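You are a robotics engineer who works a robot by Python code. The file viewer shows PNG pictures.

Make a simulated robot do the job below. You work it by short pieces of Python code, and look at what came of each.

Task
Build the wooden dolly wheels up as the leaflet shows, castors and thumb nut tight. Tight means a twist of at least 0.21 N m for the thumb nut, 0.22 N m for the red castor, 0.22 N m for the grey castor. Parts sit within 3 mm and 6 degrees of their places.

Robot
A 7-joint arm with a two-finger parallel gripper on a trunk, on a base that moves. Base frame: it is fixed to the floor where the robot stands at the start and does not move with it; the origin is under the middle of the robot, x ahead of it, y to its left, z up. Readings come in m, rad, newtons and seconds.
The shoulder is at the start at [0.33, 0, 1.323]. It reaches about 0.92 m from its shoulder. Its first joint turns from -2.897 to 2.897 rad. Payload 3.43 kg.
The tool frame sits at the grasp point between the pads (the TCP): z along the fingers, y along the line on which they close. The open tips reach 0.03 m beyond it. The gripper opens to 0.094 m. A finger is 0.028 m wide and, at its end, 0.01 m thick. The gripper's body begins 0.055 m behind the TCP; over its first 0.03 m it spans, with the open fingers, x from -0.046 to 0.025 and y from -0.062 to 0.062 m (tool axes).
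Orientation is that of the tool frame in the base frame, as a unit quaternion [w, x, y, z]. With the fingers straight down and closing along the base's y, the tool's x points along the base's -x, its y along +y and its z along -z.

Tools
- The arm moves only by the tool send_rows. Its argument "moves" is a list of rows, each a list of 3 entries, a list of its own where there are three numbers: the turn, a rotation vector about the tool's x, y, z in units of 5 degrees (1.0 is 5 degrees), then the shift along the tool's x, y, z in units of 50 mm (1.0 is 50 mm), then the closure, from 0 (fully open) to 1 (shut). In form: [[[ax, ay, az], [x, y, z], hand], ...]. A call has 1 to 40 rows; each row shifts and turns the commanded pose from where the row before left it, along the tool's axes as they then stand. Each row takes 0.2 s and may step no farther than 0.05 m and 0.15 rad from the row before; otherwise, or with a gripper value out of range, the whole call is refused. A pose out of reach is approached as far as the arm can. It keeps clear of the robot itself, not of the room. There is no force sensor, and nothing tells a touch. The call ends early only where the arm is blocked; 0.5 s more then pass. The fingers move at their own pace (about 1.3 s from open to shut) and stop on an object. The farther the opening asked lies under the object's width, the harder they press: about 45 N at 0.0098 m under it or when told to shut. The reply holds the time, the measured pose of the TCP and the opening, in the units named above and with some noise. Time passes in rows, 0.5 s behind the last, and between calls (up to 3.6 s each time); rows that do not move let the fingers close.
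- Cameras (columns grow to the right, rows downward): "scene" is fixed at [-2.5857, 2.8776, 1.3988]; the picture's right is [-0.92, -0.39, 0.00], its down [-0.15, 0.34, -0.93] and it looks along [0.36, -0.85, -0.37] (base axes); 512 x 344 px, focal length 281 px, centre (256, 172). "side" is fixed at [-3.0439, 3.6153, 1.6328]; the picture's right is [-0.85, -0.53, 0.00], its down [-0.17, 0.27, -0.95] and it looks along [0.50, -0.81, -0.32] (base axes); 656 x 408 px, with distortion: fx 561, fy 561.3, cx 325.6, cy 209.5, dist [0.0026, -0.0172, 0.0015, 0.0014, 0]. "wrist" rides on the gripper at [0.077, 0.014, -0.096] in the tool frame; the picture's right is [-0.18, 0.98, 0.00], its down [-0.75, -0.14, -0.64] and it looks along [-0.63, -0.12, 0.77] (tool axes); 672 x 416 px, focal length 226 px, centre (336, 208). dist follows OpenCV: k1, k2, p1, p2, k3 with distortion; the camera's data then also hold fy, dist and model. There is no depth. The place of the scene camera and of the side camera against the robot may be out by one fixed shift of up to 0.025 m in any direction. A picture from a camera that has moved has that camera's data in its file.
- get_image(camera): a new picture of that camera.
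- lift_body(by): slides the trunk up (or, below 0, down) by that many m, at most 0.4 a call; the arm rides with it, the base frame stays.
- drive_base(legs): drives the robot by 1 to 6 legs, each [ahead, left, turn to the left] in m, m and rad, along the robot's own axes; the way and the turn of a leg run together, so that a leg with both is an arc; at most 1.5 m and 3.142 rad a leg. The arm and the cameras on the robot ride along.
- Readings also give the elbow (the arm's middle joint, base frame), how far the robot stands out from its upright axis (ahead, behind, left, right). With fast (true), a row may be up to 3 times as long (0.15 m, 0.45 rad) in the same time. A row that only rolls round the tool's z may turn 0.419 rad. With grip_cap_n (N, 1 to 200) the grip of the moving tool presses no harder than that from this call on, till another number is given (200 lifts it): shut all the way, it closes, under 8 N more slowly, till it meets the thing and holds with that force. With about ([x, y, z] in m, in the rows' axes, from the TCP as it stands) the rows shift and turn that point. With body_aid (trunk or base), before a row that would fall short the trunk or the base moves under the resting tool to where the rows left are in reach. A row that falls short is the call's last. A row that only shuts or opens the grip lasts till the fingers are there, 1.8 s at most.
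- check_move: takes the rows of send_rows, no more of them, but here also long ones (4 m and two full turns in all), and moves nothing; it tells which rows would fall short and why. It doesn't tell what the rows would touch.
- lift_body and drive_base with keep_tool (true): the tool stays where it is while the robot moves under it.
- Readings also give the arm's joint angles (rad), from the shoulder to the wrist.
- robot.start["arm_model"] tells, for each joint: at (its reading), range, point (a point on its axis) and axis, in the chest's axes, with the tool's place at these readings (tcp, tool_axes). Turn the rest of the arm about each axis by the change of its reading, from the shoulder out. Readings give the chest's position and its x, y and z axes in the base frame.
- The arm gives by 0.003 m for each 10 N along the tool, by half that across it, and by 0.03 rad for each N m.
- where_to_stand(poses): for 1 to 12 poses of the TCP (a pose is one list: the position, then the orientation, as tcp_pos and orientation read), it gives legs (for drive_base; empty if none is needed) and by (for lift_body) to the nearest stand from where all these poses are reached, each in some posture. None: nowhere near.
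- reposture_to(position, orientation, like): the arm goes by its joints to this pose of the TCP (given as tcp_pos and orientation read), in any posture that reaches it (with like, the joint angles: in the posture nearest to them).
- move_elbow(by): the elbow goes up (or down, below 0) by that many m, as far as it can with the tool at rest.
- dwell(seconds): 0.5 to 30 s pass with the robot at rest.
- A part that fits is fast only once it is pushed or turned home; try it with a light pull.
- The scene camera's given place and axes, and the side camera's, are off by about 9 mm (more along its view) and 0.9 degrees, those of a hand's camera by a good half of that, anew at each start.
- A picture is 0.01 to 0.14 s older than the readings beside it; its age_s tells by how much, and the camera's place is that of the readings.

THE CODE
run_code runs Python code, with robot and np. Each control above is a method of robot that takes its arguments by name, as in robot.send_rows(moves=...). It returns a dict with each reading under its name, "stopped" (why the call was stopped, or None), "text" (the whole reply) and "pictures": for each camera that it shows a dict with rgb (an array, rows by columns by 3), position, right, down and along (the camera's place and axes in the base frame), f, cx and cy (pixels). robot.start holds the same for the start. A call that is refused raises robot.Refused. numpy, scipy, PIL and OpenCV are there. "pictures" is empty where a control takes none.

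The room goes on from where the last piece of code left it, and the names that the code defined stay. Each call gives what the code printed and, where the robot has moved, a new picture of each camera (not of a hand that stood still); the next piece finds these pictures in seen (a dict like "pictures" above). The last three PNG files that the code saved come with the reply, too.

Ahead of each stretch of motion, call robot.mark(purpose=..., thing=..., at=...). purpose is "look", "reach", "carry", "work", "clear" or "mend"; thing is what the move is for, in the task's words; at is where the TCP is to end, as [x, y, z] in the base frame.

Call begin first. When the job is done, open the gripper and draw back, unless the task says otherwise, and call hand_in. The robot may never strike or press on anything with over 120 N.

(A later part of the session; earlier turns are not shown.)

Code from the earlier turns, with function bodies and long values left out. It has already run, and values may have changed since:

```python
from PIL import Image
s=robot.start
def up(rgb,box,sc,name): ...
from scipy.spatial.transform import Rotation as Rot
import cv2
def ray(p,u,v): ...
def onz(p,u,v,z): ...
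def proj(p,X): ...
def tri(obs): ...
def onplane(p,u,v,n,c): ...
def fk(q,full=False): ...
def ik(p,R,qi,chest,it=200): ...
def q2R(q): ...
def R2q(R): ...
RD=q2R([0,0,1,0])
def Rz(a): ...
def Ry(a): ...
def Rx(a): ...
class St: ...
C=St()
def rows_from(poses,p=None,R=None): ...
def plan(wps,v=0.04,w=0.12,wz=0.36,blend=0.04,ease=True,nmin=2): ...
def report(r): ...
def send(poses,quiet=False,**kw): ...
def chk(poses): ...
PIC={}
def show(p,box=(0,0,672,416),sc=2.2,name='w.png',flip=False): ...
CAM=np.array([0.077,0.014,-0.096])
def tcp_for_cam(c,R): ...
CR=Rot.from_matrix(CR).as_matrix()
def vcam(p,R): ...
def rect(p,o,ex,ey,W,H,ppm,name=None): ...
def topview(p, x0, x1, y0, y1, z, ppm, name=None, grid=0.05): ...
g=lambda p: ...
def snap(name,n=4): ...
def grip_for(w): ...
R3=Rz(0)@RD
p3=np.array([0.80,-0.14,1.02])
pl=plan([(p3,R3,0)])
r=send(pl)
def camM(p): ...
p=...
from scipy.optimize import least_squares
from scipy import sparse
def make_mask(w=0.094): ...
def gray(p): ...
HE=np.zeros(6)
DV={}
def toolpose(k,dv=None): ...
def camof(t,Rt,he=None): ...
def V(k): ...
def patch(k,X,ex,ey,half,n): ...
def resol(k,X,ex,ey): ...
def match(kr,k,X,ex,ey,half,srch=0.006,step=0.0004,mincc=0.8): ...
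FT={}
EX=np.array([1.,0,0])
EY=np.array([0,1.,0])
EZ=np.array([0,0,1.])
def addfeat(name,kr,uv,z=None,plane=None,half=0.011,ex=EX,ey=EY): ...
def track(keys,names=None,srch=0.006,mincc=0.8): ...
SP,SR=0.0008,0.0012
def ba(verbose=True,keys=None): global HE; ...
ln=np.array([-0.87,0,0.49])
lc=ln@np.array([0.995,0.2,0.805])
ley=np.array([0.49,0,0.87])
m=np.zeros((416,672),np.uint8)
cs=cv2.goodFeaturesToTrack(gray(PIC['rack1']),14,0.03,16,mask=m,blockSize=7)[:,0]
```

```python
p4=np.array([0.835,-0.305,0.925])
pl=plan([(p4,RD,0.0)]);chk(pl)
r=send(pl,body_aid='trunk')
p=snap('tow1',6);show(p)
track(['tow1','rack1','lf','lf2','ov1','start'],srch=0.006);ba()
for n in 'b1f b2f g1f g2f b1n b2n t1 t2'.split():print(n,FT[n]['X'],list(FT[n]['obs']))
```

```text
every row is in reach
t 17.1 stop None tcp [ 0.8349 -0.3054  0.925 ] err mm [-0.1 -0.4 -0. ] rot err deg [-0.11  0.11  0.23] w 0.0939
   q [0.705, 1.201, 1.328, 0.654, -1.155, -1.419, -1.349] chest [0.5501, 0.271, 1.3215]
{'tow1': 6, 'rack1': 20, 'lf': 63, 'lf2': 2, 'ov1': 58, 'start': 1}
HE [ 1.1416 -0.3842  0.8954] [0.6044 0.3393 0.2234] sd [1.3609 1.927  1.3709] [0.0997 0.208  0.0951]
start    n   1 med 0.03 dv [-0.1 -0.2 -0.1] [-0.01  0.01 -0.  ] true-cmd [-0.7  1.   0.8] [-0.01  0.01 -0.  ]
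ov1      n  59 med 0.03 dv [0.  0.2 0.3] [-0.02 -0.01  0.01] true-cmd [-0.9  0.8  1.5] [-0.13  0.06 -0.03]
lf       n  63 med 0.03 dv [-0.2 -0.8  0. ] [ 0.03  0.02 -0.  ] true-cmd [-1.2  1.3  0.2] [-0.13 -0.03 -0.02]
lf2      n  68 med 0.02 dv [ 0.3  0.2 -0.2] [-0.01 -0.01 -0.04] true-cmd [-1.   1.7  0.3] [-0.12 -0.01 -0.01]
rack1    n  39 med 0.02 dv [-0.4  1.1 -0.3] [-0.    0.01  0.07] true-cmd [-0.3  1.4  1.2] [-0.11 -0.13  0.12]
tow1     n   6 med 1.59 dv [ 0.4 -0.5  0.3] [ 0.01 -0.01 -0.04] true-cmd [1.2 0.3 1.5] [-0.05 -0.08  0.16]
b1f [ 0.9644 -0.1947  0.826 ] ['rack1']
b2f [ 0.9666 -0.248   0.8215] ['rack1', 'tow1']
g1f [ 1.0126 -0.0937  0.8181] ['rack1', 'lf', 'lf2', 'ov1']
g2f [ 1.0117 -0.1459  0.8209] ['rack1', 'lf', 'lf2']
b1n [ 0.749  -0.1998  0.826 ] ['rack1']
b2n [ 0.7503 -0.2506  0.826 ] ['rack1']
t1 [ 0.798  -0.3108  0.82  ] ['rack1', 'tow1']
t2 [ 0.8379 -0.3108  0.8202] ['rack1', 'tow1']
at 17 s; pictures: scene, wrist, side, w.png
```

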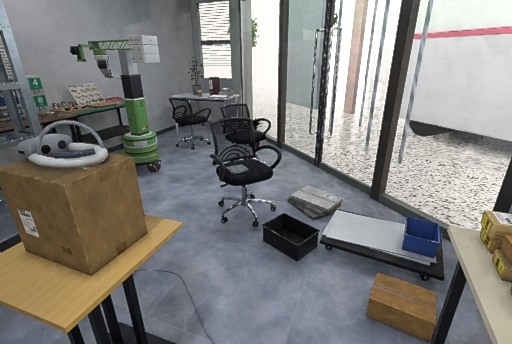

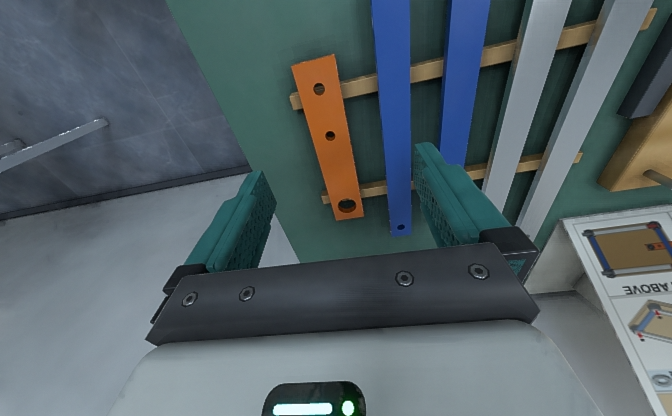

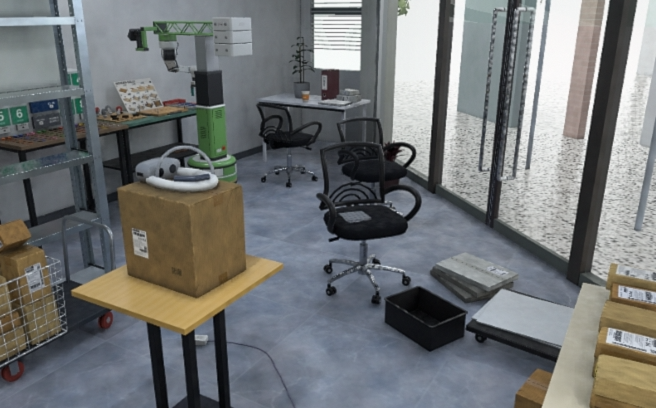

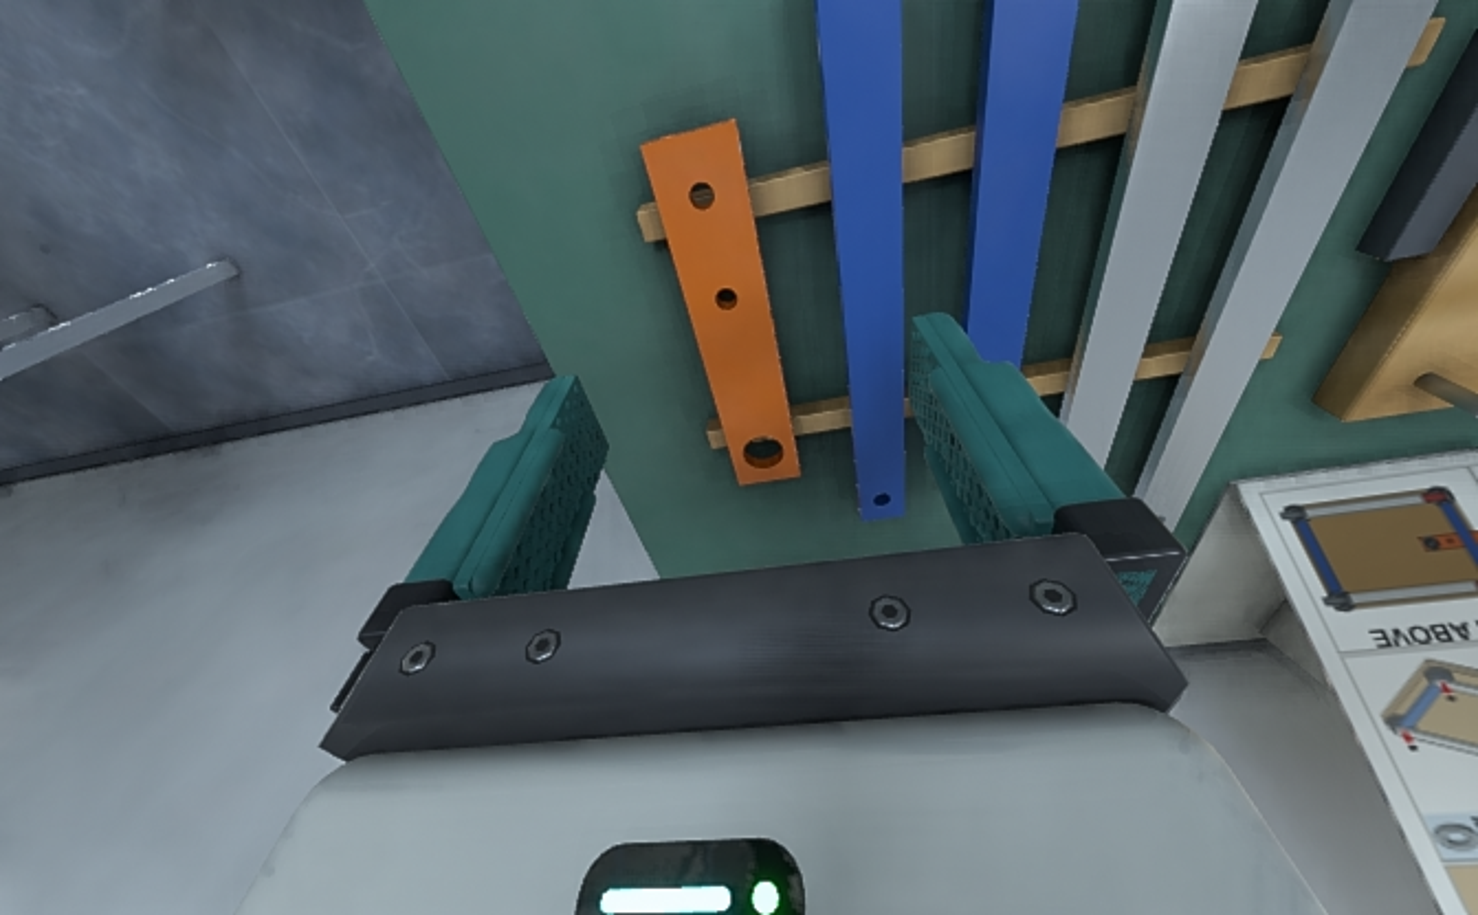

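```python
for n,f in FT.items():
    if 'tow1' in f['obs']:print(n,f['X'],{k:np.round(proj(V(k),f['X'])-o,2) for k,o in f['obs'].items()})
def overlay(c,box,sc,curves,name=None,gam=1.0):
    im=(255*(np.clip(c['rgb'],0,255)/255)**gam).astype(np.uint8)
    im=np.array(Image.fromarray(im).crop(box).resize((int((box[2]-box[0])*sc),int((box[3]-box[1])*sc)),Image.BICUBIC))
    for cv_,col in curves:
        uv=(proj(c,np.array(cv_,float).reshape(-1,3))-box[:2])*sc-.5
        if len(uv)==1:
            u=tuple(np.round(uv[0]).astype(int).tolist());cv2.drawMarker(im,u,col,cv2.MARKER_CROSS,11,1)
        else: cv2.polylines(im,[np.round(uv*16).astype(np.int32)],False,col,1,cv2.LINE_AA,4)
    if name:Image.fromarray(im).save(name)
    return im
def TC(k):
    c=camof(np.zeros(3),np.eye(3));c['rgb']=PIC[k]['rgb'];return c
cur=[]
for sg in (1,-1):
    y=sg*0.047
    cur.append(([(0.014,y,-0.03),(0.014,y,0.03),(-0.014,y,0.03),(-0.014,y,-0.03)],(255,255,0)))
    cur.append(([(0.014,y,0.03),(0.014,y+sg*.01,0.03),(0.014,y+sg*.01,0.0)],(255,0,0)))
a=overlay(TC('rack1'),(200,130,300,270),7,cur,gam=0.7);b=overlay(TC('lf'),(395,125,495,265),7,cur,gam=0.7)
Image.fromarray(np.hstack([overlay(TC('tow1'),(200,130,300,270),7,cur,gam=0.7),b])).save('a.png')
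a=topview(V('tow1'),0.73,1.0,-0.35,-0.17,0.820,4000,grid=0.02);b=topview(V('rack1'),0.73,1.0,-0.35,-0.17,0.820,4000,grid=0.02)
Image.fromarray(np.hstack([a,b])).save('b.png')
```

```text
lf2 [ 1.0476 -0.0113  0.8805] {'lf2': array([ 0.05, -0.05]), 'ov1': array([-0.01,  0.09]), 'lf': array([-0.04, -0.04]), 'tow1': array([-0.01,  0.04])}
lf27 [ 1.039  -0.0261  0.8645] {'lf2': array([-0.  , -0.01]), 'ov1': array([-0.11,  0.07]), 'lf': array([ 0.07, -0.01]), 'tow1': array([-0.01, -0.01])}
lf64 [ 1.0141 -0.0209  0.8209] {'lf2': array([0.05, 0.01]), 'ov1': array([-0.04, -0.05]), 'lf': array([-0.02, -0.02]), 'tow1': array([-0.  ,  0.04])}
b2f [ 0.9666 -0.248   0.8215] {'rack1': array([1.6 , 1.15]), 'tow1': array([2.77, 1.49])}
t1 [ 0.798  -0.3108  0.82  ] {'rack1': array([3.  , 1.24]), 'tow1': array([5.07, 1.78])}
t2 [ 0.8379 -0.3108  0.8202] {'rack1': array([2.67, 1.22]), 'tow1': array([4.27, 1.78])}
at 17 s; pictures: a.png, b.png
```

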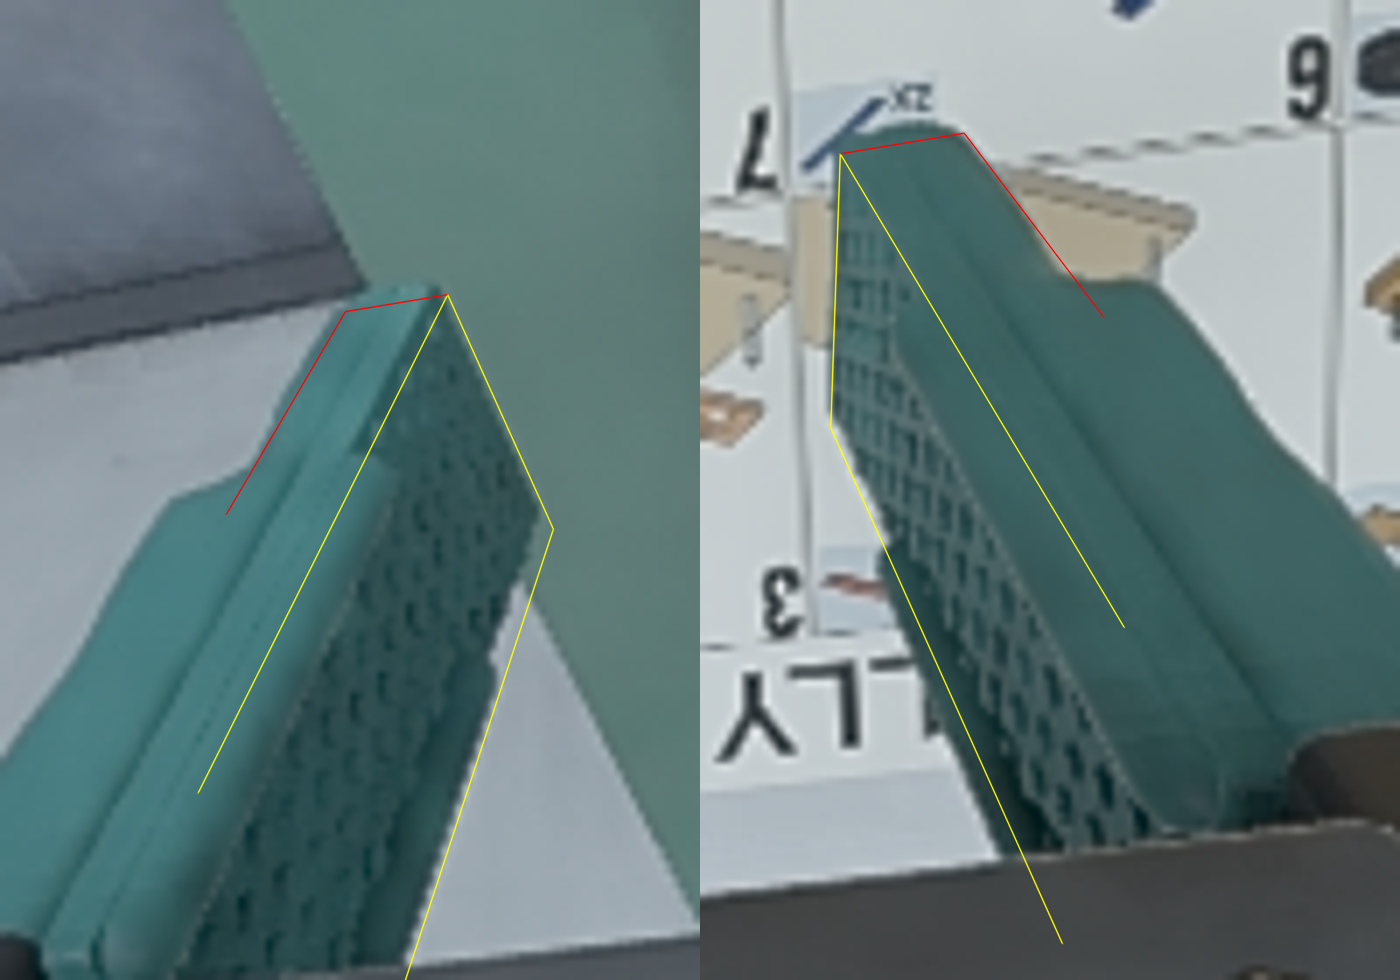

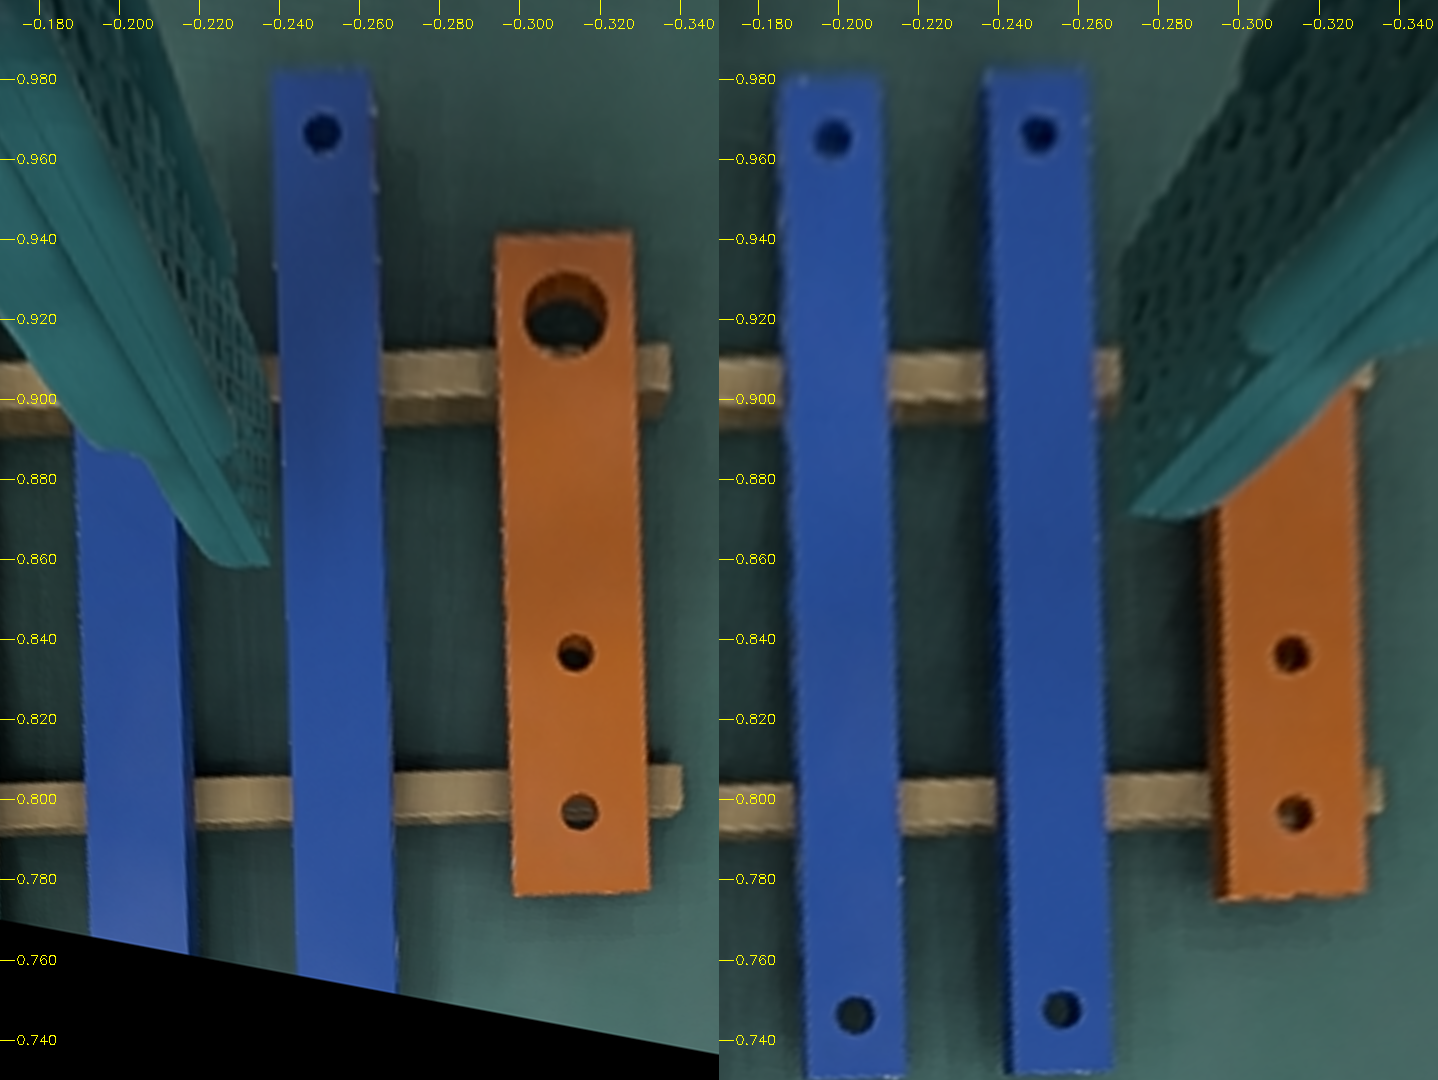

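```python
FING=[((0.014,-0.047,0.03),(262.1,170.7)),((-0.014,-0.047,0.03),(277.1,203.1)),((0.014,0.047,0.03),(414.3,145.4)),((-0.014,0.047,0.03),(413.9,185.7))]
FX=np.array([a for a,b in FING]);FU=np.array([b for a,b in FING])
from scipy.optimize._numdiff import approx_derivative,group_columns
def ba(verbose=True):
    global HE
    names=[n for n,f in FT.items() if len(f['obs'])>=2]
    keys=[k for k in PIC if any(k in FT[n]['obs'] for n in names)]
    x0=np.r_[HE,np.concatenate([DV.get(k,np.zeros(6)) for k in keys]),np.concatenate([FT[n]['X'] for n in names])]
    o=6+6*len(keys)
    idx={k:[i for i,n in enumerate(names) if k in FT[n]['obs']] for k in keys}
    uv={k:np.array([FT[names[i]]['obs'][k] for i in idx[k]]) for k in keys}
    sg={k:np.array([FT[names[i]].get('sd',0.15) for i in idx[k]])[:,None] for k in keys}
    Wt={k:np.ones((len(idx[k]),1)) for k in keys}
    base={k:toolpose(k,np.zeros(6)) for k in keys}
    def res(x,split=False):
        X=x[o:].reshape(-1,3);out=[x[:3]/0.004,x[3:6]/0.008,((proj(camof(np.zeros(3),np.eye(3),x[:6]),FX)-FU)/1.2).ravel()];rr={}
        for j,k in enumerate(keys):
            dv=x[6+6*j:12+6*j];t,Rt=base[k]
            c=camof(t+dv[:3],Rot.from_rotvec(dv[3:]).as_matrix()@Rt,x[:6])
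            e=proj(c,X[idx[k]])-uv[k];rr[k]=e
            out+=[dv[:3]/SP,dv[3:]/SR,(e/sg[k]*Wt[k]).ravel()]
        return rr if split else np.concatenate(out)
    nr=len(res(x0));S=sparse.lil_matrix((nr,len(x0)),dtype=int);S[:14,:6]=1;r0=14
    for j,k in enumerate(keys):
        S[r0:r0+6,6+6*j:12+6*j]=1;r0+=6
        for i in idx[k]:
            S[r0:r0+2,:6]=1;S[r0:r0+2,6+6*j:12+6*j]=1;S[r0:r0+2,o+3*i:o+3*i+3]=1;r0+=2
    S=S.tocsr();grp=group_columns(S);x=x0.copy()
    for it in range(9):
        if it>=2:
            rr=res(x,True)
            for k in keys:Wt[k]=1/np.sqrt(1+((rr[k]/sg[k])**2).sum(1,keepdims=True)/4)
        r=res(x);J=approx_derivative(res,x,method='2-point',abs_step=1e-7,sparsity=(S,grp)).tocsr()
        H=(J.T@J).toarray();H[np.arange(o,len(x)),np.arange(o,len(x))]+=1/0.005**2
        dx=-np.linalg.solve(H,J.T@r);x+=dx
    cov=np.linalg.inv(H);HE=x[:6].copy()
    for j,k in enumerate(keys):DV[k]=x[6+6*j:12+6*j].copy()
    for i,n in enumerate(names):FT[n]['X']=x[o+3*i:o+3*i+3].copy()
    rr=res(x,True)
    print('HE',HE[:3]*1000,np.degrees(HE[3:]),'sd',np.sqrt(np.diag(cov))[:3]*1000,np.degrees(np.sqrt(np.diag(cov))[3:6]))
    if verbose:
      for k in (keys if verbose is True else keys[-verbose:]):
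        t,Rt=toolpose(k);p=PIC[k]
        print('%-8s n %3d med %.2f'%(k,len(rr[k]),np.median(np.linalg.norm(rr[k],axis=1))),'dv',np.round(DV[k][:3]*1000,1),np.round(np.degrees(DV[k][3:]),2),'true-cmd',np.round((t-p['cp'])*1000,1),np.round(np.degrees(Rot.from_matrix(Rt@p['cR'].T).as_rotvec()),2))
for n in 'b1f b2f g1f g2f b1n b2n t1 t2 bu1 bu2 bu3 bu4'.split():FT[n]['sd']=0.5
ba()
for n in 'b1f b2f g1f g2f b1n b2n t1 t2 tx0 tx5'.split():print(n,FT[n]['X'],list(FT[n]['obs']))
robot.mark(purpose='reach',thing='tow bar',at=[0.865,-0.3125,0.842])
r=robot.lift_body(by=-0.055);C.p=C.p+[0,0,-0.055];report(r)
p=snap('tow2',6)
track(['tow2'],srch=0.004);ba(2)
for n in 'b2f t1 t2'.split():print(n,FT[n]['X'],list(FT[n]['obs']))
```

```text
HE [0.0865 0.0389 1.021 ] [0.589  0.2889 0.2005] sd [0.5578 0.4412 0.5963] [0.0838 0.1257 0.0762]
start    n   1 med 0.13 dv [-0.1 -0.1 -0.1] [-0.01  0.01 -0.  ] true-cmd [-0.7  1.1  0.8] [-0.01  0.01 -0.  ]
ov1      n  59 med 0.03 dv [-0.2  0.1  0.2] [-0.03 -0.   -0.  ] true-cmd [-1.   0.6  1.4] [-0.14  0.07 -0.04]
lf       n  63 med 0.03 dv [-0.3 -0.8 -0.1] [ 0.04  0.02 -0.  ] true-cmd [-1.2  1.3  0.1] [-0.12 -0.02 -0.02]
lf2      n  68 med 0.02 dv [ 0.3  0.1 -0.4] [ 0.   -0.01 -0.04] true-cmd [-1.   1.7  0.1] [-0.11 -0.02 -0.02]
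rack1    n  39 med 0.02 dv [-0.5  1.1 -0. ] [-0.    0.    0.08] true-cmd [-0.3  1.4  1.4] [-0.11 -0.14  0.13]
tow1     n   6 med 0.03 dv [ 0.6 -0.5  0.4] [ 0.02 -0.02 -0.04] true-cmd [1.3 0.4 1.6] [-0.05 -0.09  0.16]
b1f [ 0.9644 -0.1947  0.826 ] ['rack1']
b2f [ 0.9668 -0.2502  0.8196] ['rack1', 'tow1']
g1f [ 1.0137 -0.093   0.8186] ['rack1', 'lf', 'lf2', 'ov1']
g2f [ 1.0155 -0.1454  0.8187] ['rack1', 'lf', 'lf2']
b1n [ 0.749  -0.1998  0.826 ] ['rack1']
b2n [ 0.7503 -0.2506  0.826 ] ['rack1']
t1 [ 0.7975 -0.3141  0.8188] ['rack1', 'tow1']
t2 [ 0.8373 -0.3138  0.8191] ['rack1', 'tow1']
tx0 [0.8082 0.0523 0.8194] ['rack1', 'ov1']
tx5 [0.8278 0.0663 0.8196] ['rack1', 'ov1']
t 18.4 stop None tcp [ 0.8355 -0.3056  0.8702] err mm [ 0.5 -0.6  0.2] rot err deg [-0.23  0.    0.23] w 0.0939
   q [0.703, 1.21, 1.363, 0.653, -1.187, -1.403, -1.354] chest [0.5496, 0.2709, 1.2665]
{'tow2': 3}
HE [0.0539 0.0526 0.8966] [0.568  0.317  0.2388] sd [0.548  0.4345 0.5834] [0.0788 0.1238 0.0713]
tow1     n   6 med 0.05 dv [ 0.  -0.9  0.2] [ 0.01 -0.01 -0.05] true-cmd [ 0.8 -0.   1.4] [-0.06 -0.08  0.16]
tow2     n   3 med 0.11 dv [0.9 0.4 0.5] [ 0.01 -0.01  0.01] true-cmd [ 0.3 -0.6  1.3] [-0.17 -0.17  0.16]
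b2f [ 0.967  -0.2506  0.8187] ['rack1', 'tow1']
t1 [ 0.7971 -0.3147  0.8175] ['rack1', 'tow1', 'tow2']
t2 [ 0.8372 -0.3145  0.8176] ['rack1', 'tow1', 'tow2']
at 18 s; pictures: scene, wrist, side
```

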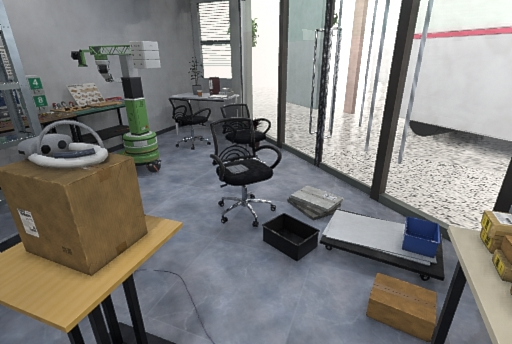

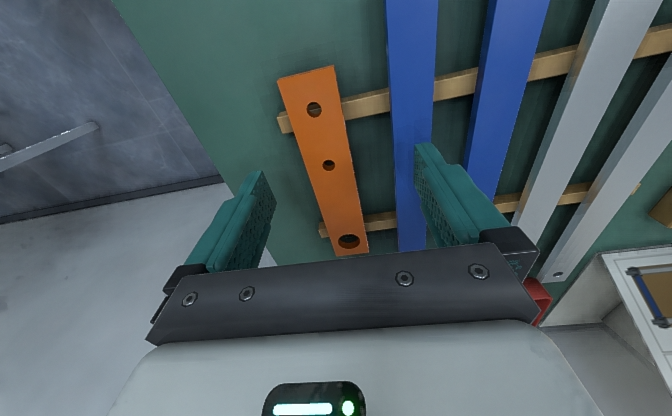

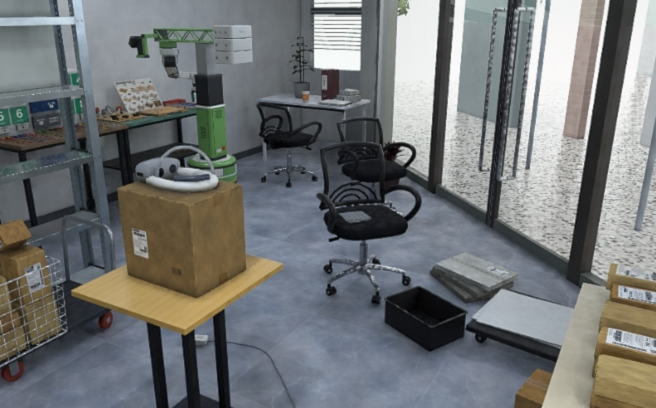

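```python
from scipy.ndimage import map_coordinates,gaussian_filter1d
def sample(img,uv):
    return np.stack([map_coordinates(img[...,c],[uv[...,1]-.5,uv[...,0]-.5],order=1,mode='nearest') for c in range(img.shape[2])],-1)
def find_edges(c,P,Nn,rad,wv=None,mask=None,thr=3.0):
    """P: 3D points, Nn: 3D outward normal; wv: colour weights (response = fall from inside to outside)"""
    uv=proj(c,P);T=np.gradient(uv,axis=0);n=np.stack([T[:,1],-T[:,0]],1);n/=np.linalg.norm(n,axis=1)[:,None]+1e-12
    sgn=np.sign(((proj(c,P+1e-4*Nn)-uv)*n).sum(1));n*=sgn[:,None]
    ts=np.arange(-rad-1.5,rad+1.51,0.125)
    pr=sample(np.asarray(c['rgb'],np.float32),uv[:,None]+ts[None,:,None]*n[:,None])
    pr=gaussian_filter1d(pr,0.6,axis=0,mode='nearest')
    d=-gaussian_filter1d(pr,4.0,axis=1,order=1,mode='nearest')/0.125
    g=np.linalg.norm(d,axis=2)/1.7 if wv is None else d@np.array(wv,float)
    g=g[:,12:-12];tt=ts[12:-12];i=g.argmax(1);ok=(i>0)&(i<len(tt)-1)&(g.max(1)>thr)
    i=np.clip(i,1,len(tt)-2);a=np.arange(len(i))
    den=g[a,i-1]-2*g[a,i]+g[a,i+1];t=tt[i]+0.125*0.5*(g[a,i-1]-g[a,i+1])/np.where(np.abs(den)<1e-9,-1e-9,den)
    ok&=(uv[:,0]>3)&(uv[:,0]<669)&(uv[:,1]>3)&(uv[:,1]<413)
    if mask is not None:
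        ok&=mask[np.clip(uv[:,1],0,415).astype(int),np.clip(uv[:,0],0,671).astype(int)]>0
    return uv+t[:,None]*n,n,ok
def efit(model,x0,cams,free=None,rads=(4,2.5,1.5,1.2),masks=None,prior=None,verb=True):
    """model(x,cam)->list of (P,N,wv)"""
    x=np.array(x0,float);free=list(range(len(x))) if free is None else list(free)
    for rad in rads:
        E=[[find_edges(c,P,N,rad,wv,None if masks is None else masks[j]) for P,N,wv in model(x,c)] for j,c in enumerate(cams)]
        def res(y):
            xx=x.copy();xx[free]=y;out=[]
            for c,e in zip(cams,E):
                for (P,N,wv),(q,n,ok) in zip(model(xx,c),e):
                    out.append((((proj(c,P)-q)*n).sum(1))[ok])
            if prior is not None:out.append(prior(xx))
            return np.concatenate(out)
        sol=least_squares(res,x[free],loss='cauchy',f_scale=0.25*rad,x_scale='jac',diff_step=None);x[free]=sol.x
    if verb:print('  fit n',len(sol.fun),'med res',round(float(np.median(np.abs(sol.fun))),3))
    return x
def circ(cen,r,a0=0,a1=360,n=40,ex=EX,ey=EY):
    a=np.radians(np.linspace(a0,a1,n));N=np.cos(a)[:,None]*ex+np.sin(a)[:,None]*ey
    return np.array(cen)+r*N,N
def seg(a,b,N,n=30):
    return np.linspace(a,b,n),np.tile(N,(n,1))
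def tow_model(x,c):
    # x,y of hole 1, z top, yaw, width, spacing, r, big hole dist, big r, end1, end2
    o=np.array(x[:3]);e=np.array([np.cos(x[3]),np.sin(x[3]),0]);f=np.cross(EZ,e);wv=(1,0,0);nw=(-1,0,0)
    out=[]
    for sg in (1,-1):out.append(seg(o+sg*f*x[4]/2-e*0.017,o+sg*f*x[4]/2+e*0.14,sg*f,50)+(wv,))
    out.append(seg(o-e*x[9]-f*0.014,o-e*x[9]+f*0.014,-e,14)+(wv,))
    out.append(seg(o+e*x[10]-f*0.014,o+e*x[10]+f*0.014,e,14)+(wv,))
    out.append(circ(o,x[6])+(nw,));out.append(circ(o+e*x[5],x[6])+(nw,));out.append(circ(o+e*x[7],x[8])+(nw,))
    return out
x0=[0.797,-0.3148,0.819,np.radians(1.7),0.034,0.040,0.0046,0.124,0.0102,0.02,0.145]
M0=make_mask()
TOW=efit(tow_model,x0,[V('tow1'),V('tow2'),V('rack1')],masks=[M0]*3);print(TOW,np.degrees(TOW[3]))
for k in ('tow1','tow2','rack1'):
    xx=efit(tow_model,TOW,[V(k)],free=[0,1,2,3],masks=[M0]);print(k,xx[:3],np.degrees(xx[3]))
overlay(V('tow2'),(260,55,400,265),5,[(P,(0,255,0)) for P,N,w in tow_model(TOW,None)],'a.png');
```

```text
fit n 636 med res 0.122
[ 0.798  -0.3151  0.8177  0.028   0.0347  0.0403  0.0046  0.126   0.0107  0.0212  0.1463] 1.6054182499721443
  fit n 248 med res 0.099
tow1 [ 0.7983 -0.315   0.8174] 1.6038020587208746
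  fit n 234 med res 0.112
tow2 [ 0.7979 -0.3151  0.8176] 1.611343892397978
  fit n 157 med res 0.104
rack1 [ 0.7983 -0.3157  0.8165] 1.3391930315157394
at 18 s; pictures: a.png
```

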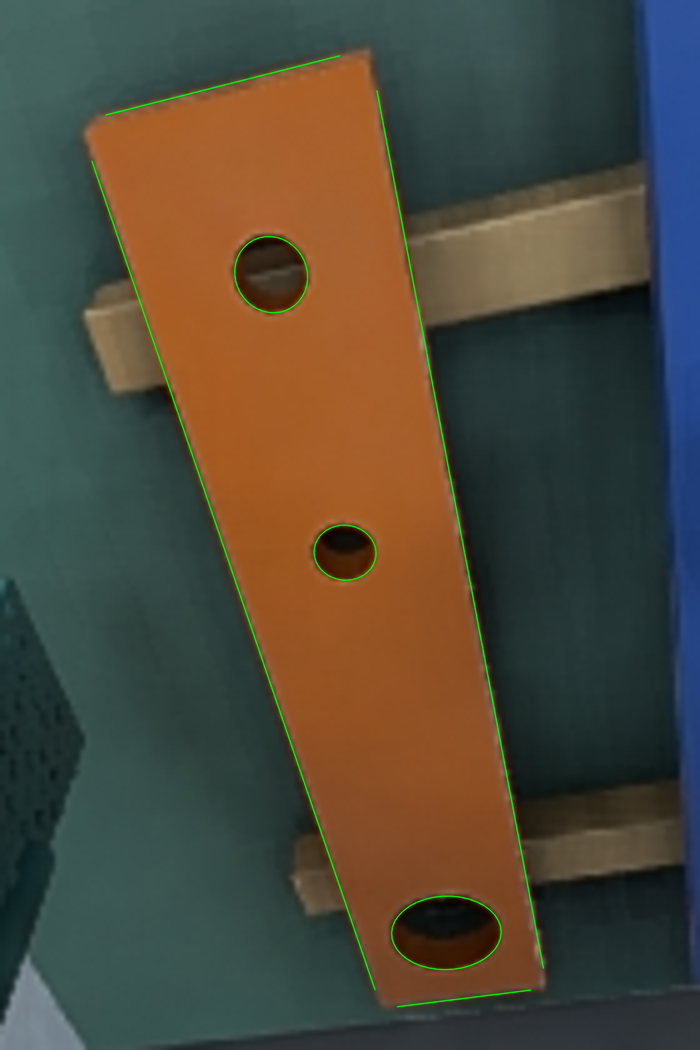

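```python
def hold(n,g=None): return [(C.p.copy(),C.R,C.g if g is None else g)]*n
Rg=Rz(1.5)@RD
g1=grip_for(0.048)
pg=np.array([0.8637,-0.3127,0.841])
pl=plan([(pg+[0,0,0.02],Rg,g1,0.008),(pg,Rg,g1,0.01)],blend=0.004)
pl=[(a,b,g1) for a,b,c in pl]
print(len(pl));chk(pl)
r=send(pl)
p=snap('tow3',4);show(p,(200,60,500,280),4)
```

```text
8
every row is in reach
t 20.3 stop None tcp [ 0.8631 -0.3139  0.8408] err mm [-0.6 -1.2 -0.2] rot err deg [-0.    0.11 -0.01] w 0.0476
   q [0.855, 1.213, 1.274, 0.262, -1.197, -1.3, -1.138] chest [0.5495, 0.2708, 1.2665]
at 20 s; pictures: scene, wrist, side, w.png
```

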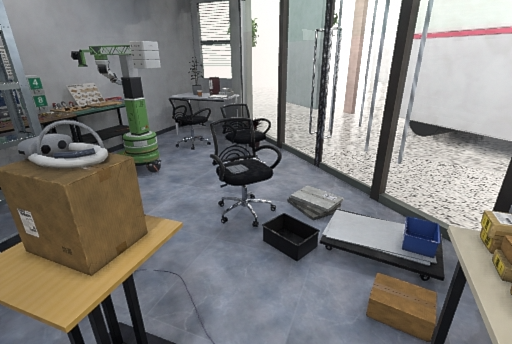

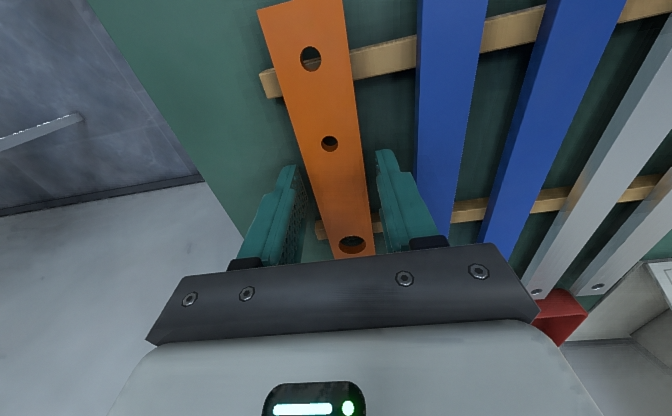

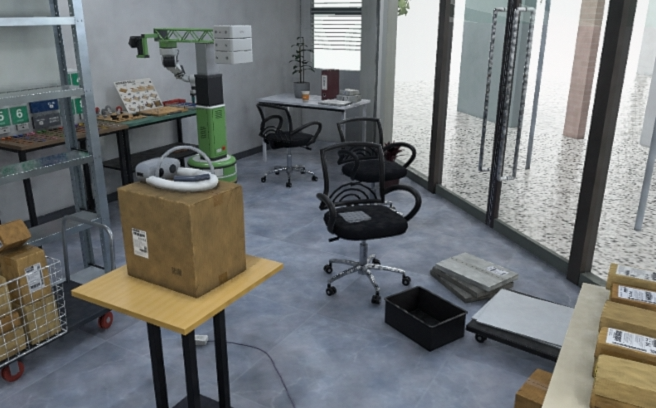

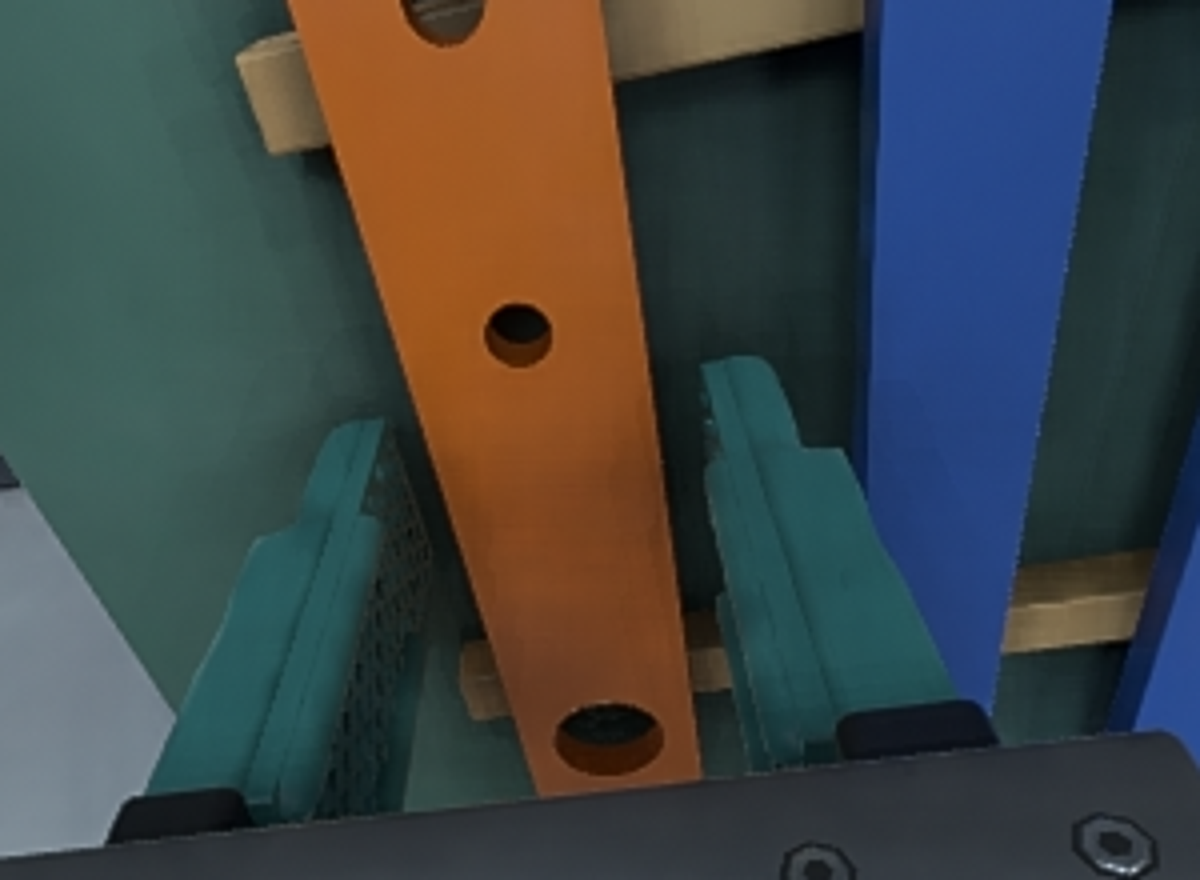

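```python
xx=efit(tow_model,TOW,[V('tow3')],free=[0,1,2,3]);t,Rt=toolpose('tow3');print(xx[:4],'in tool',Rt.T@(xx[:3]-t))
r=send(hold(1,grip_for(0.022)))
p=snap('tow4',4)
xx=efit(tow_model,TOW,[V('tow4')],free=[0,1,2,3]);t,Rt=toolpose('tow4');print(xx[:4],'in tool',Rt.T@(xx[:3]-t))
Rb=Rz(91.5)@RD
pl=plan([(pg+[-0.005,0.01,0.035],Rg,C.g,0.02),(np.array([0.84,-0.15,0.925]),Rz(20)@RD,C.g),(np.array([0.775,0.26,0.905]),Rb,C.g)],v=0.045)
print(len(pl));chk(pl)
print(ik([0.775,0.26,0.905],Rb,[-1.3,1.2,1.6,2.2,-1,-1.6,-2.4],[0.55,0.271,1.2665]))
print(ik([0.82,0.308,0.85],Rb,[-1.3,1.2,1.6,2.2,-1,-1.6,-2.4],[0.55,0.271,1.2665]))
```

```text
fit n 219 med res 0.16
[ 0.7967 -0.315   0.8174  0.0292] in tool [ 0.0664 -0.0008  0.0244]
t 21.3 stop None tcp [ 0.8639 -0.3134  0.8416] err mm [ 0.2 -0.7  0.6] rot err deg [-0.    0.11 -0.01] w 0.0331
   q [0.857, 1.215, 1.274, 0.258, -1.197, -1.3, -1.136] chest [0.5495, 0.2709, 1.2665]
  fit n 194 med res 0.183
[ 0.7963 -0.3146  0.8172  0.0284] in tool [ 0.0665 -0.0006  0.0252]
18
every row is in reach
(array([-1.3366,  1.033 ,  1.8977,  2.4067, -0.978 , -1.767 , -2.6977]), np.float64(7.010022443456903e-07))
(array([-1.4324,  1.049 ,  1.9524,  2.1841, -0.9355, -1.5935, -2.4442]), np.float64(1.7485953776340448e-06))
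at 21 s; pictures: scene, wrist, side
```

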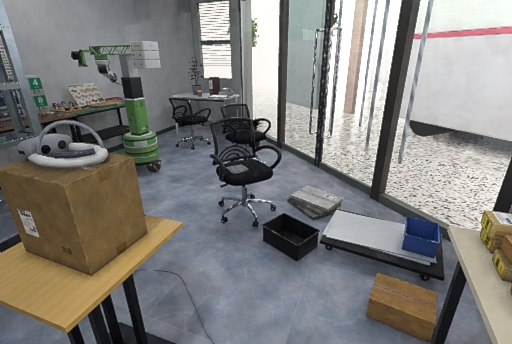

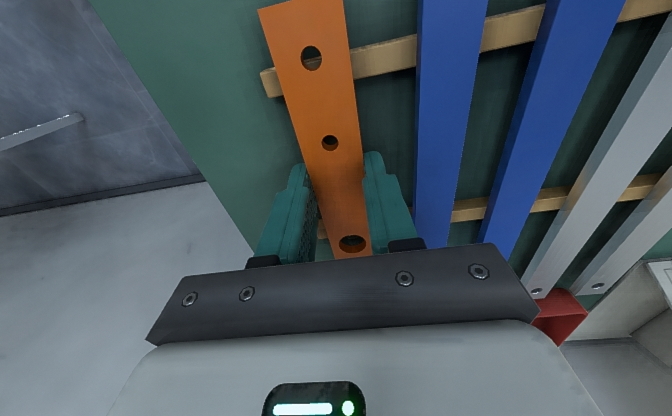

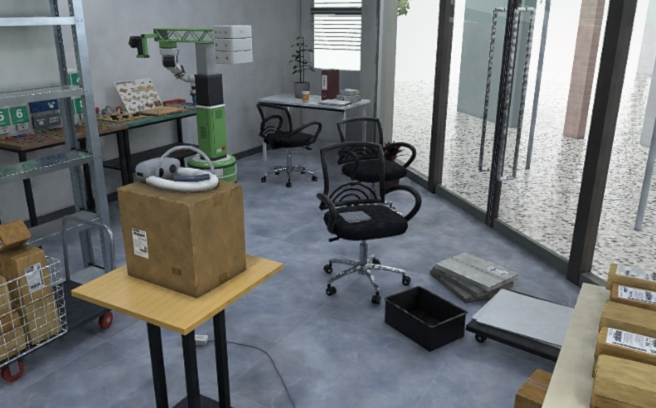

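```python
robot.mark(purpose='carry',thing='tow bar',at=[0.82,0.306,0.85])
pl=plan([(pg+[-0.003,0.006,0.035],Rg,C.g,0.02),(np.array([0.85,-0.15,0.925]),Rz(20)@RD,C.g),(np.array([0.855,0.15,0.925]),Rz(75)@RD,C.g),(np.array([0.857,0.28,0.90]),Rb,C.g)],v=0.045)
r=send(pl)
p=snap('tow5',6);show(p)
```

```text
t 25.4 stop None tcp [0.8566 0.2797 0.8981] err mm [-0.4 -0.3 -1.9] rot err deg [-0.24 -0.08 -0.04] w 0.0331
   q [-1.25, 1.063, 1.768, 2.166, -1.044, -1.7, -2.529] chest [0.5496, 0.2711, 1.266]
at 25 s; pictures: scene, wrist, side, w.png
```

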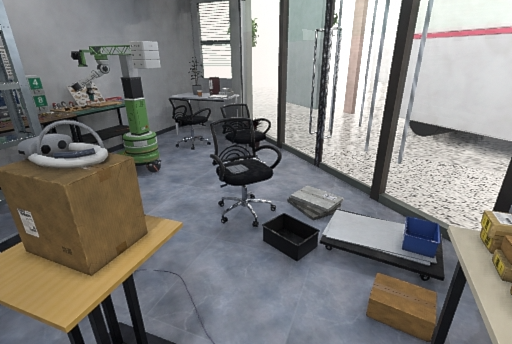

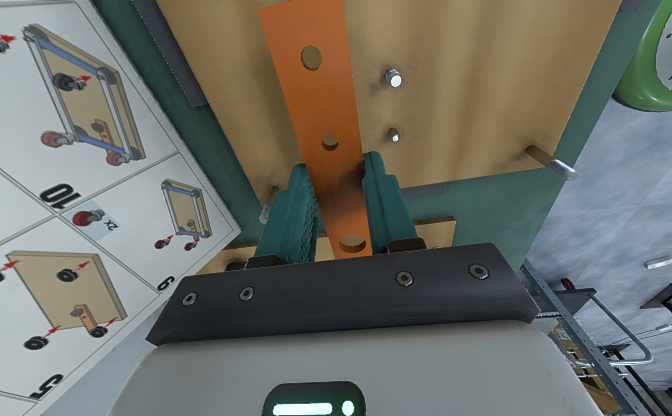

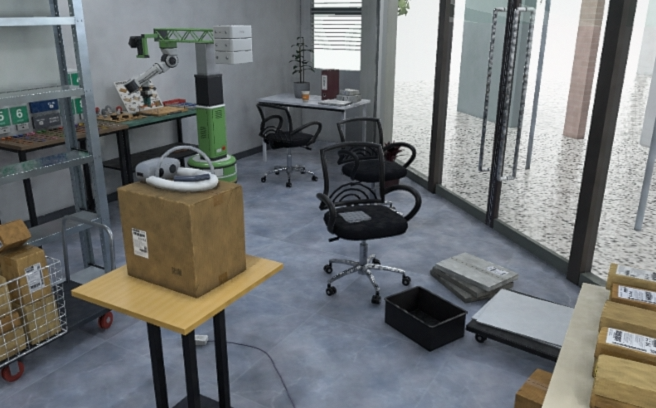

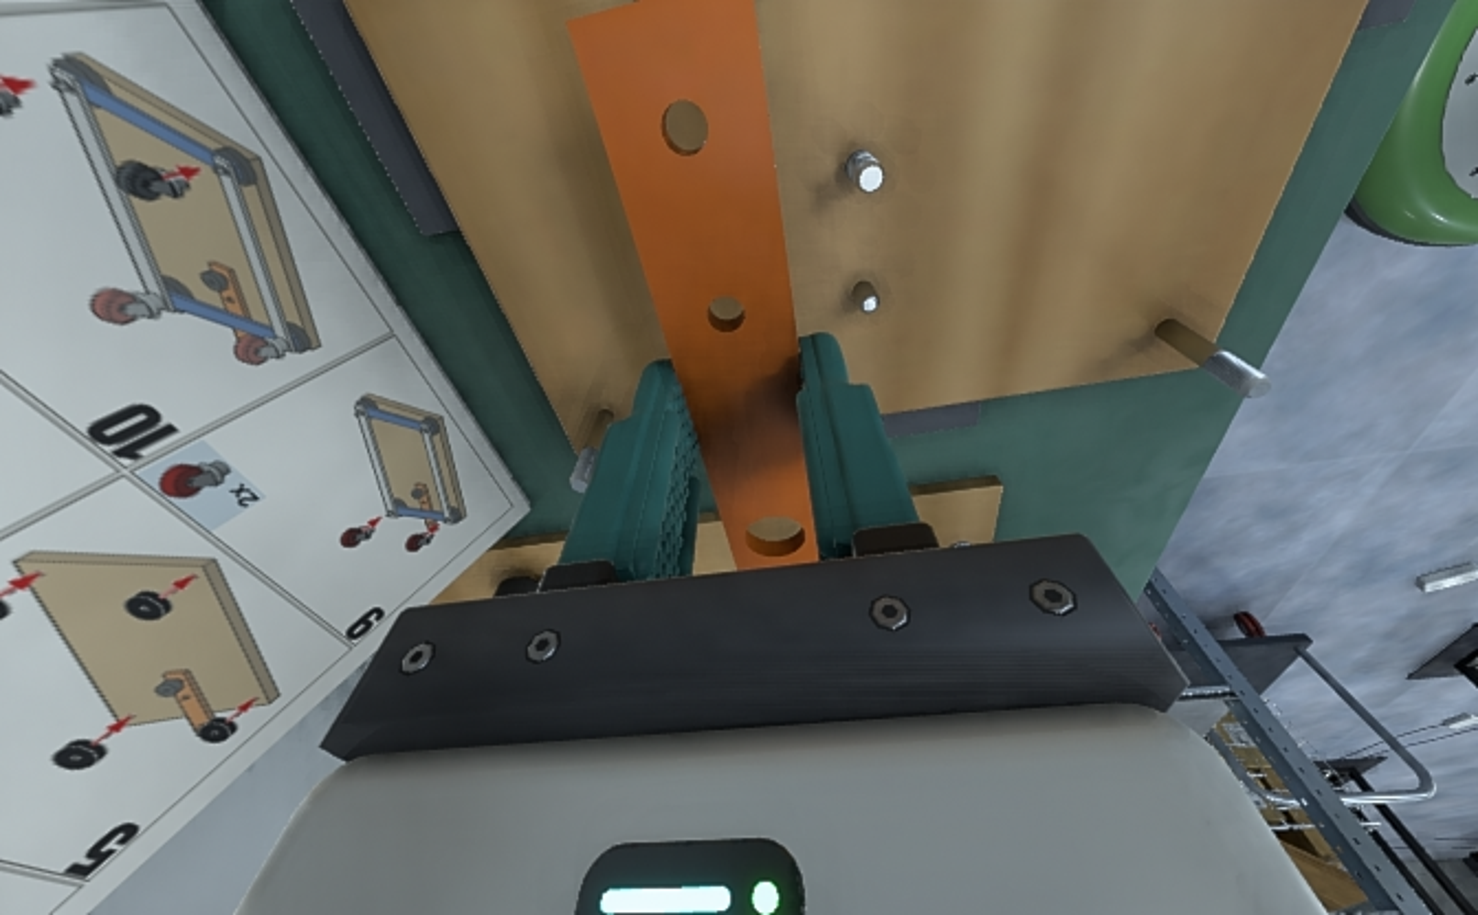

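```python
Xl=np.array([f['X'] for n,f in FT.items() if n.startswith('lf') and len(f['obs'])>2])
cen=Xl.mean(0);u_,s_,vt=np.linalg.svd(Xl-cen);ln=vt[2]*np.sign(vt[2][2]);lc=ln@cen;print(ln,lc,np.std((Xl-cen)@ln))
lex=np.cross(EZ,ln);lex/=np.linalg.norm(lex);ley=np.cross(ln,lex)
def make_mask(w=0.094):
    m=np.ones((416,672),np.uint8)
    cv2.fillPoly(m,[np.array([(105,416),(143,335),(160,308),(180,272),(500,238),(543,305),(543,320),(606,416)],np.int32)],0)
    c=camof(np.zeros(3),np.eye(3))
    for sg in (1,-1):
        y=w/2
        for pts in ([(x,sg*yy,z) for x in(-.016,.016) for yy in (y-.002,y+.012) for z in (0.032,0.0)],[(x,sg*yy,z) for x in(-.017,.018) for yy in (y-.004,y+.019) for z in (0.014,-0.03)],[(x,sg*yy,z) for x in(-.017,.019) for yy in (y-.004,y+.027) for z in (-0.025,-0.055)]):
            h=cv2.convexHull(proj(c,np.array(pts)).astype(np.int32));cv2.fillPoly(m,[h],0)
    return m
m=np.zeros((416,672),np.uint8);cv2.fillPoly(m,[np.array([(15,12),(70,12),(225,228),(150,300),(100,365),(15,380)])],1)
cs=cv2.goodFeaturesToTrack(gray(PIC['tow5']),40,0.03,16,mask=m,blockSize=9)[:,0]
for i,c in enumerate(cs):addfeat('lg%d'%i,'tow5',c+.5,plane=(ln,lc),half=0.011,ex=lex,ey=ley)
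for n in 't1 t2'.split():FT[n]['dead']=True
track(['ov1','lf','lf2','rack1','tow5'],srch=0.004);ba()
print(FT['tx0']['X'],FT['tx5']['X'])
a=overlay(V('tow5'),(370,55,420,155),10,[],gam=0.9);b=overlay(V('tow5'),(510,125,600,195),10,[],gam=0.9)
Image.fromarray(np.hstack([a,np.vstack([b,np.zeros((300,900,3),np.uint8)])])).save('a.png')
```

```text
[-0.8668 -0.0289  0.4979] -0.4707309437337325 0.00016841699581941614
{'ov1': 86, 'lf': 82, 'lf2': 20, 'rack1': 34, 'tow5': 8}
HE [-0.0427 -0.1851  0.1075] [0.5259 0.5635 0.1596] sd [0.4126 0.3597 0.487 ] [0.0573 0.0689 0.0634]
start    n   1 med 0.07 dv [-0.  -0.1 -0. ] [-0.  0. -0.] true-cmd [-0.6  1.1  0.9] [-0.  0. -0.]
ov1      n  87 med 0.04 dv [-0.2  0.1  0.7] [-0.02 -0.02 -0.02] true-cmd [-1.   0.7  2. ] [-0.13  0.05 -0.05]
lf       n  82 med 0.03 dv [-0.3 -0.7 -0.3] [0.06 0.03 0.  ] true-cmd [-1.2  1.4 -0.1] [-0.1  -0.01 -0.02]
lf2      n  86 med 0.03 dv [ 0.3  0.3 -0.6] [ 0.02 -0.   -0.04] true-cmd [-1.   1.8 -0. ] [-0.1  -0.01 -0.02]
rack1    n  53 med 0.02 dv [-0.8  1.1 -0.1] [-0.03  0.    0.1 ] true-cmd [-0.7  1.3  1.3] [-0.13 -0.14  0.15]
tow1     n   6 med 0.05 dv [-0.1 -0.8  0. ] [ 0.   -0.   -0.04] true-cmd [0.7 0.  1.3] [-0.06 -0.07  0.17]
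tow2     n   3 med 0.10 dv [0.6 0.5 0.4] [ 0.01 -0.01  0.02] true-cmd [-0.  -0.5  1.1] [-0.17 -0.17  0.17]
tow5     n  36 med 0.03 dv [ 0.6 -0.3 -0.2] [-0.02  0.   -0.01] true-cmd [-1.7  0.4 -0.8] [ 0.    0.01 -0.16]
[0.8064 0.0524 0.8199] [0.8261 0.0663 0.82  ]
at 25 s; pictures: a.png
```

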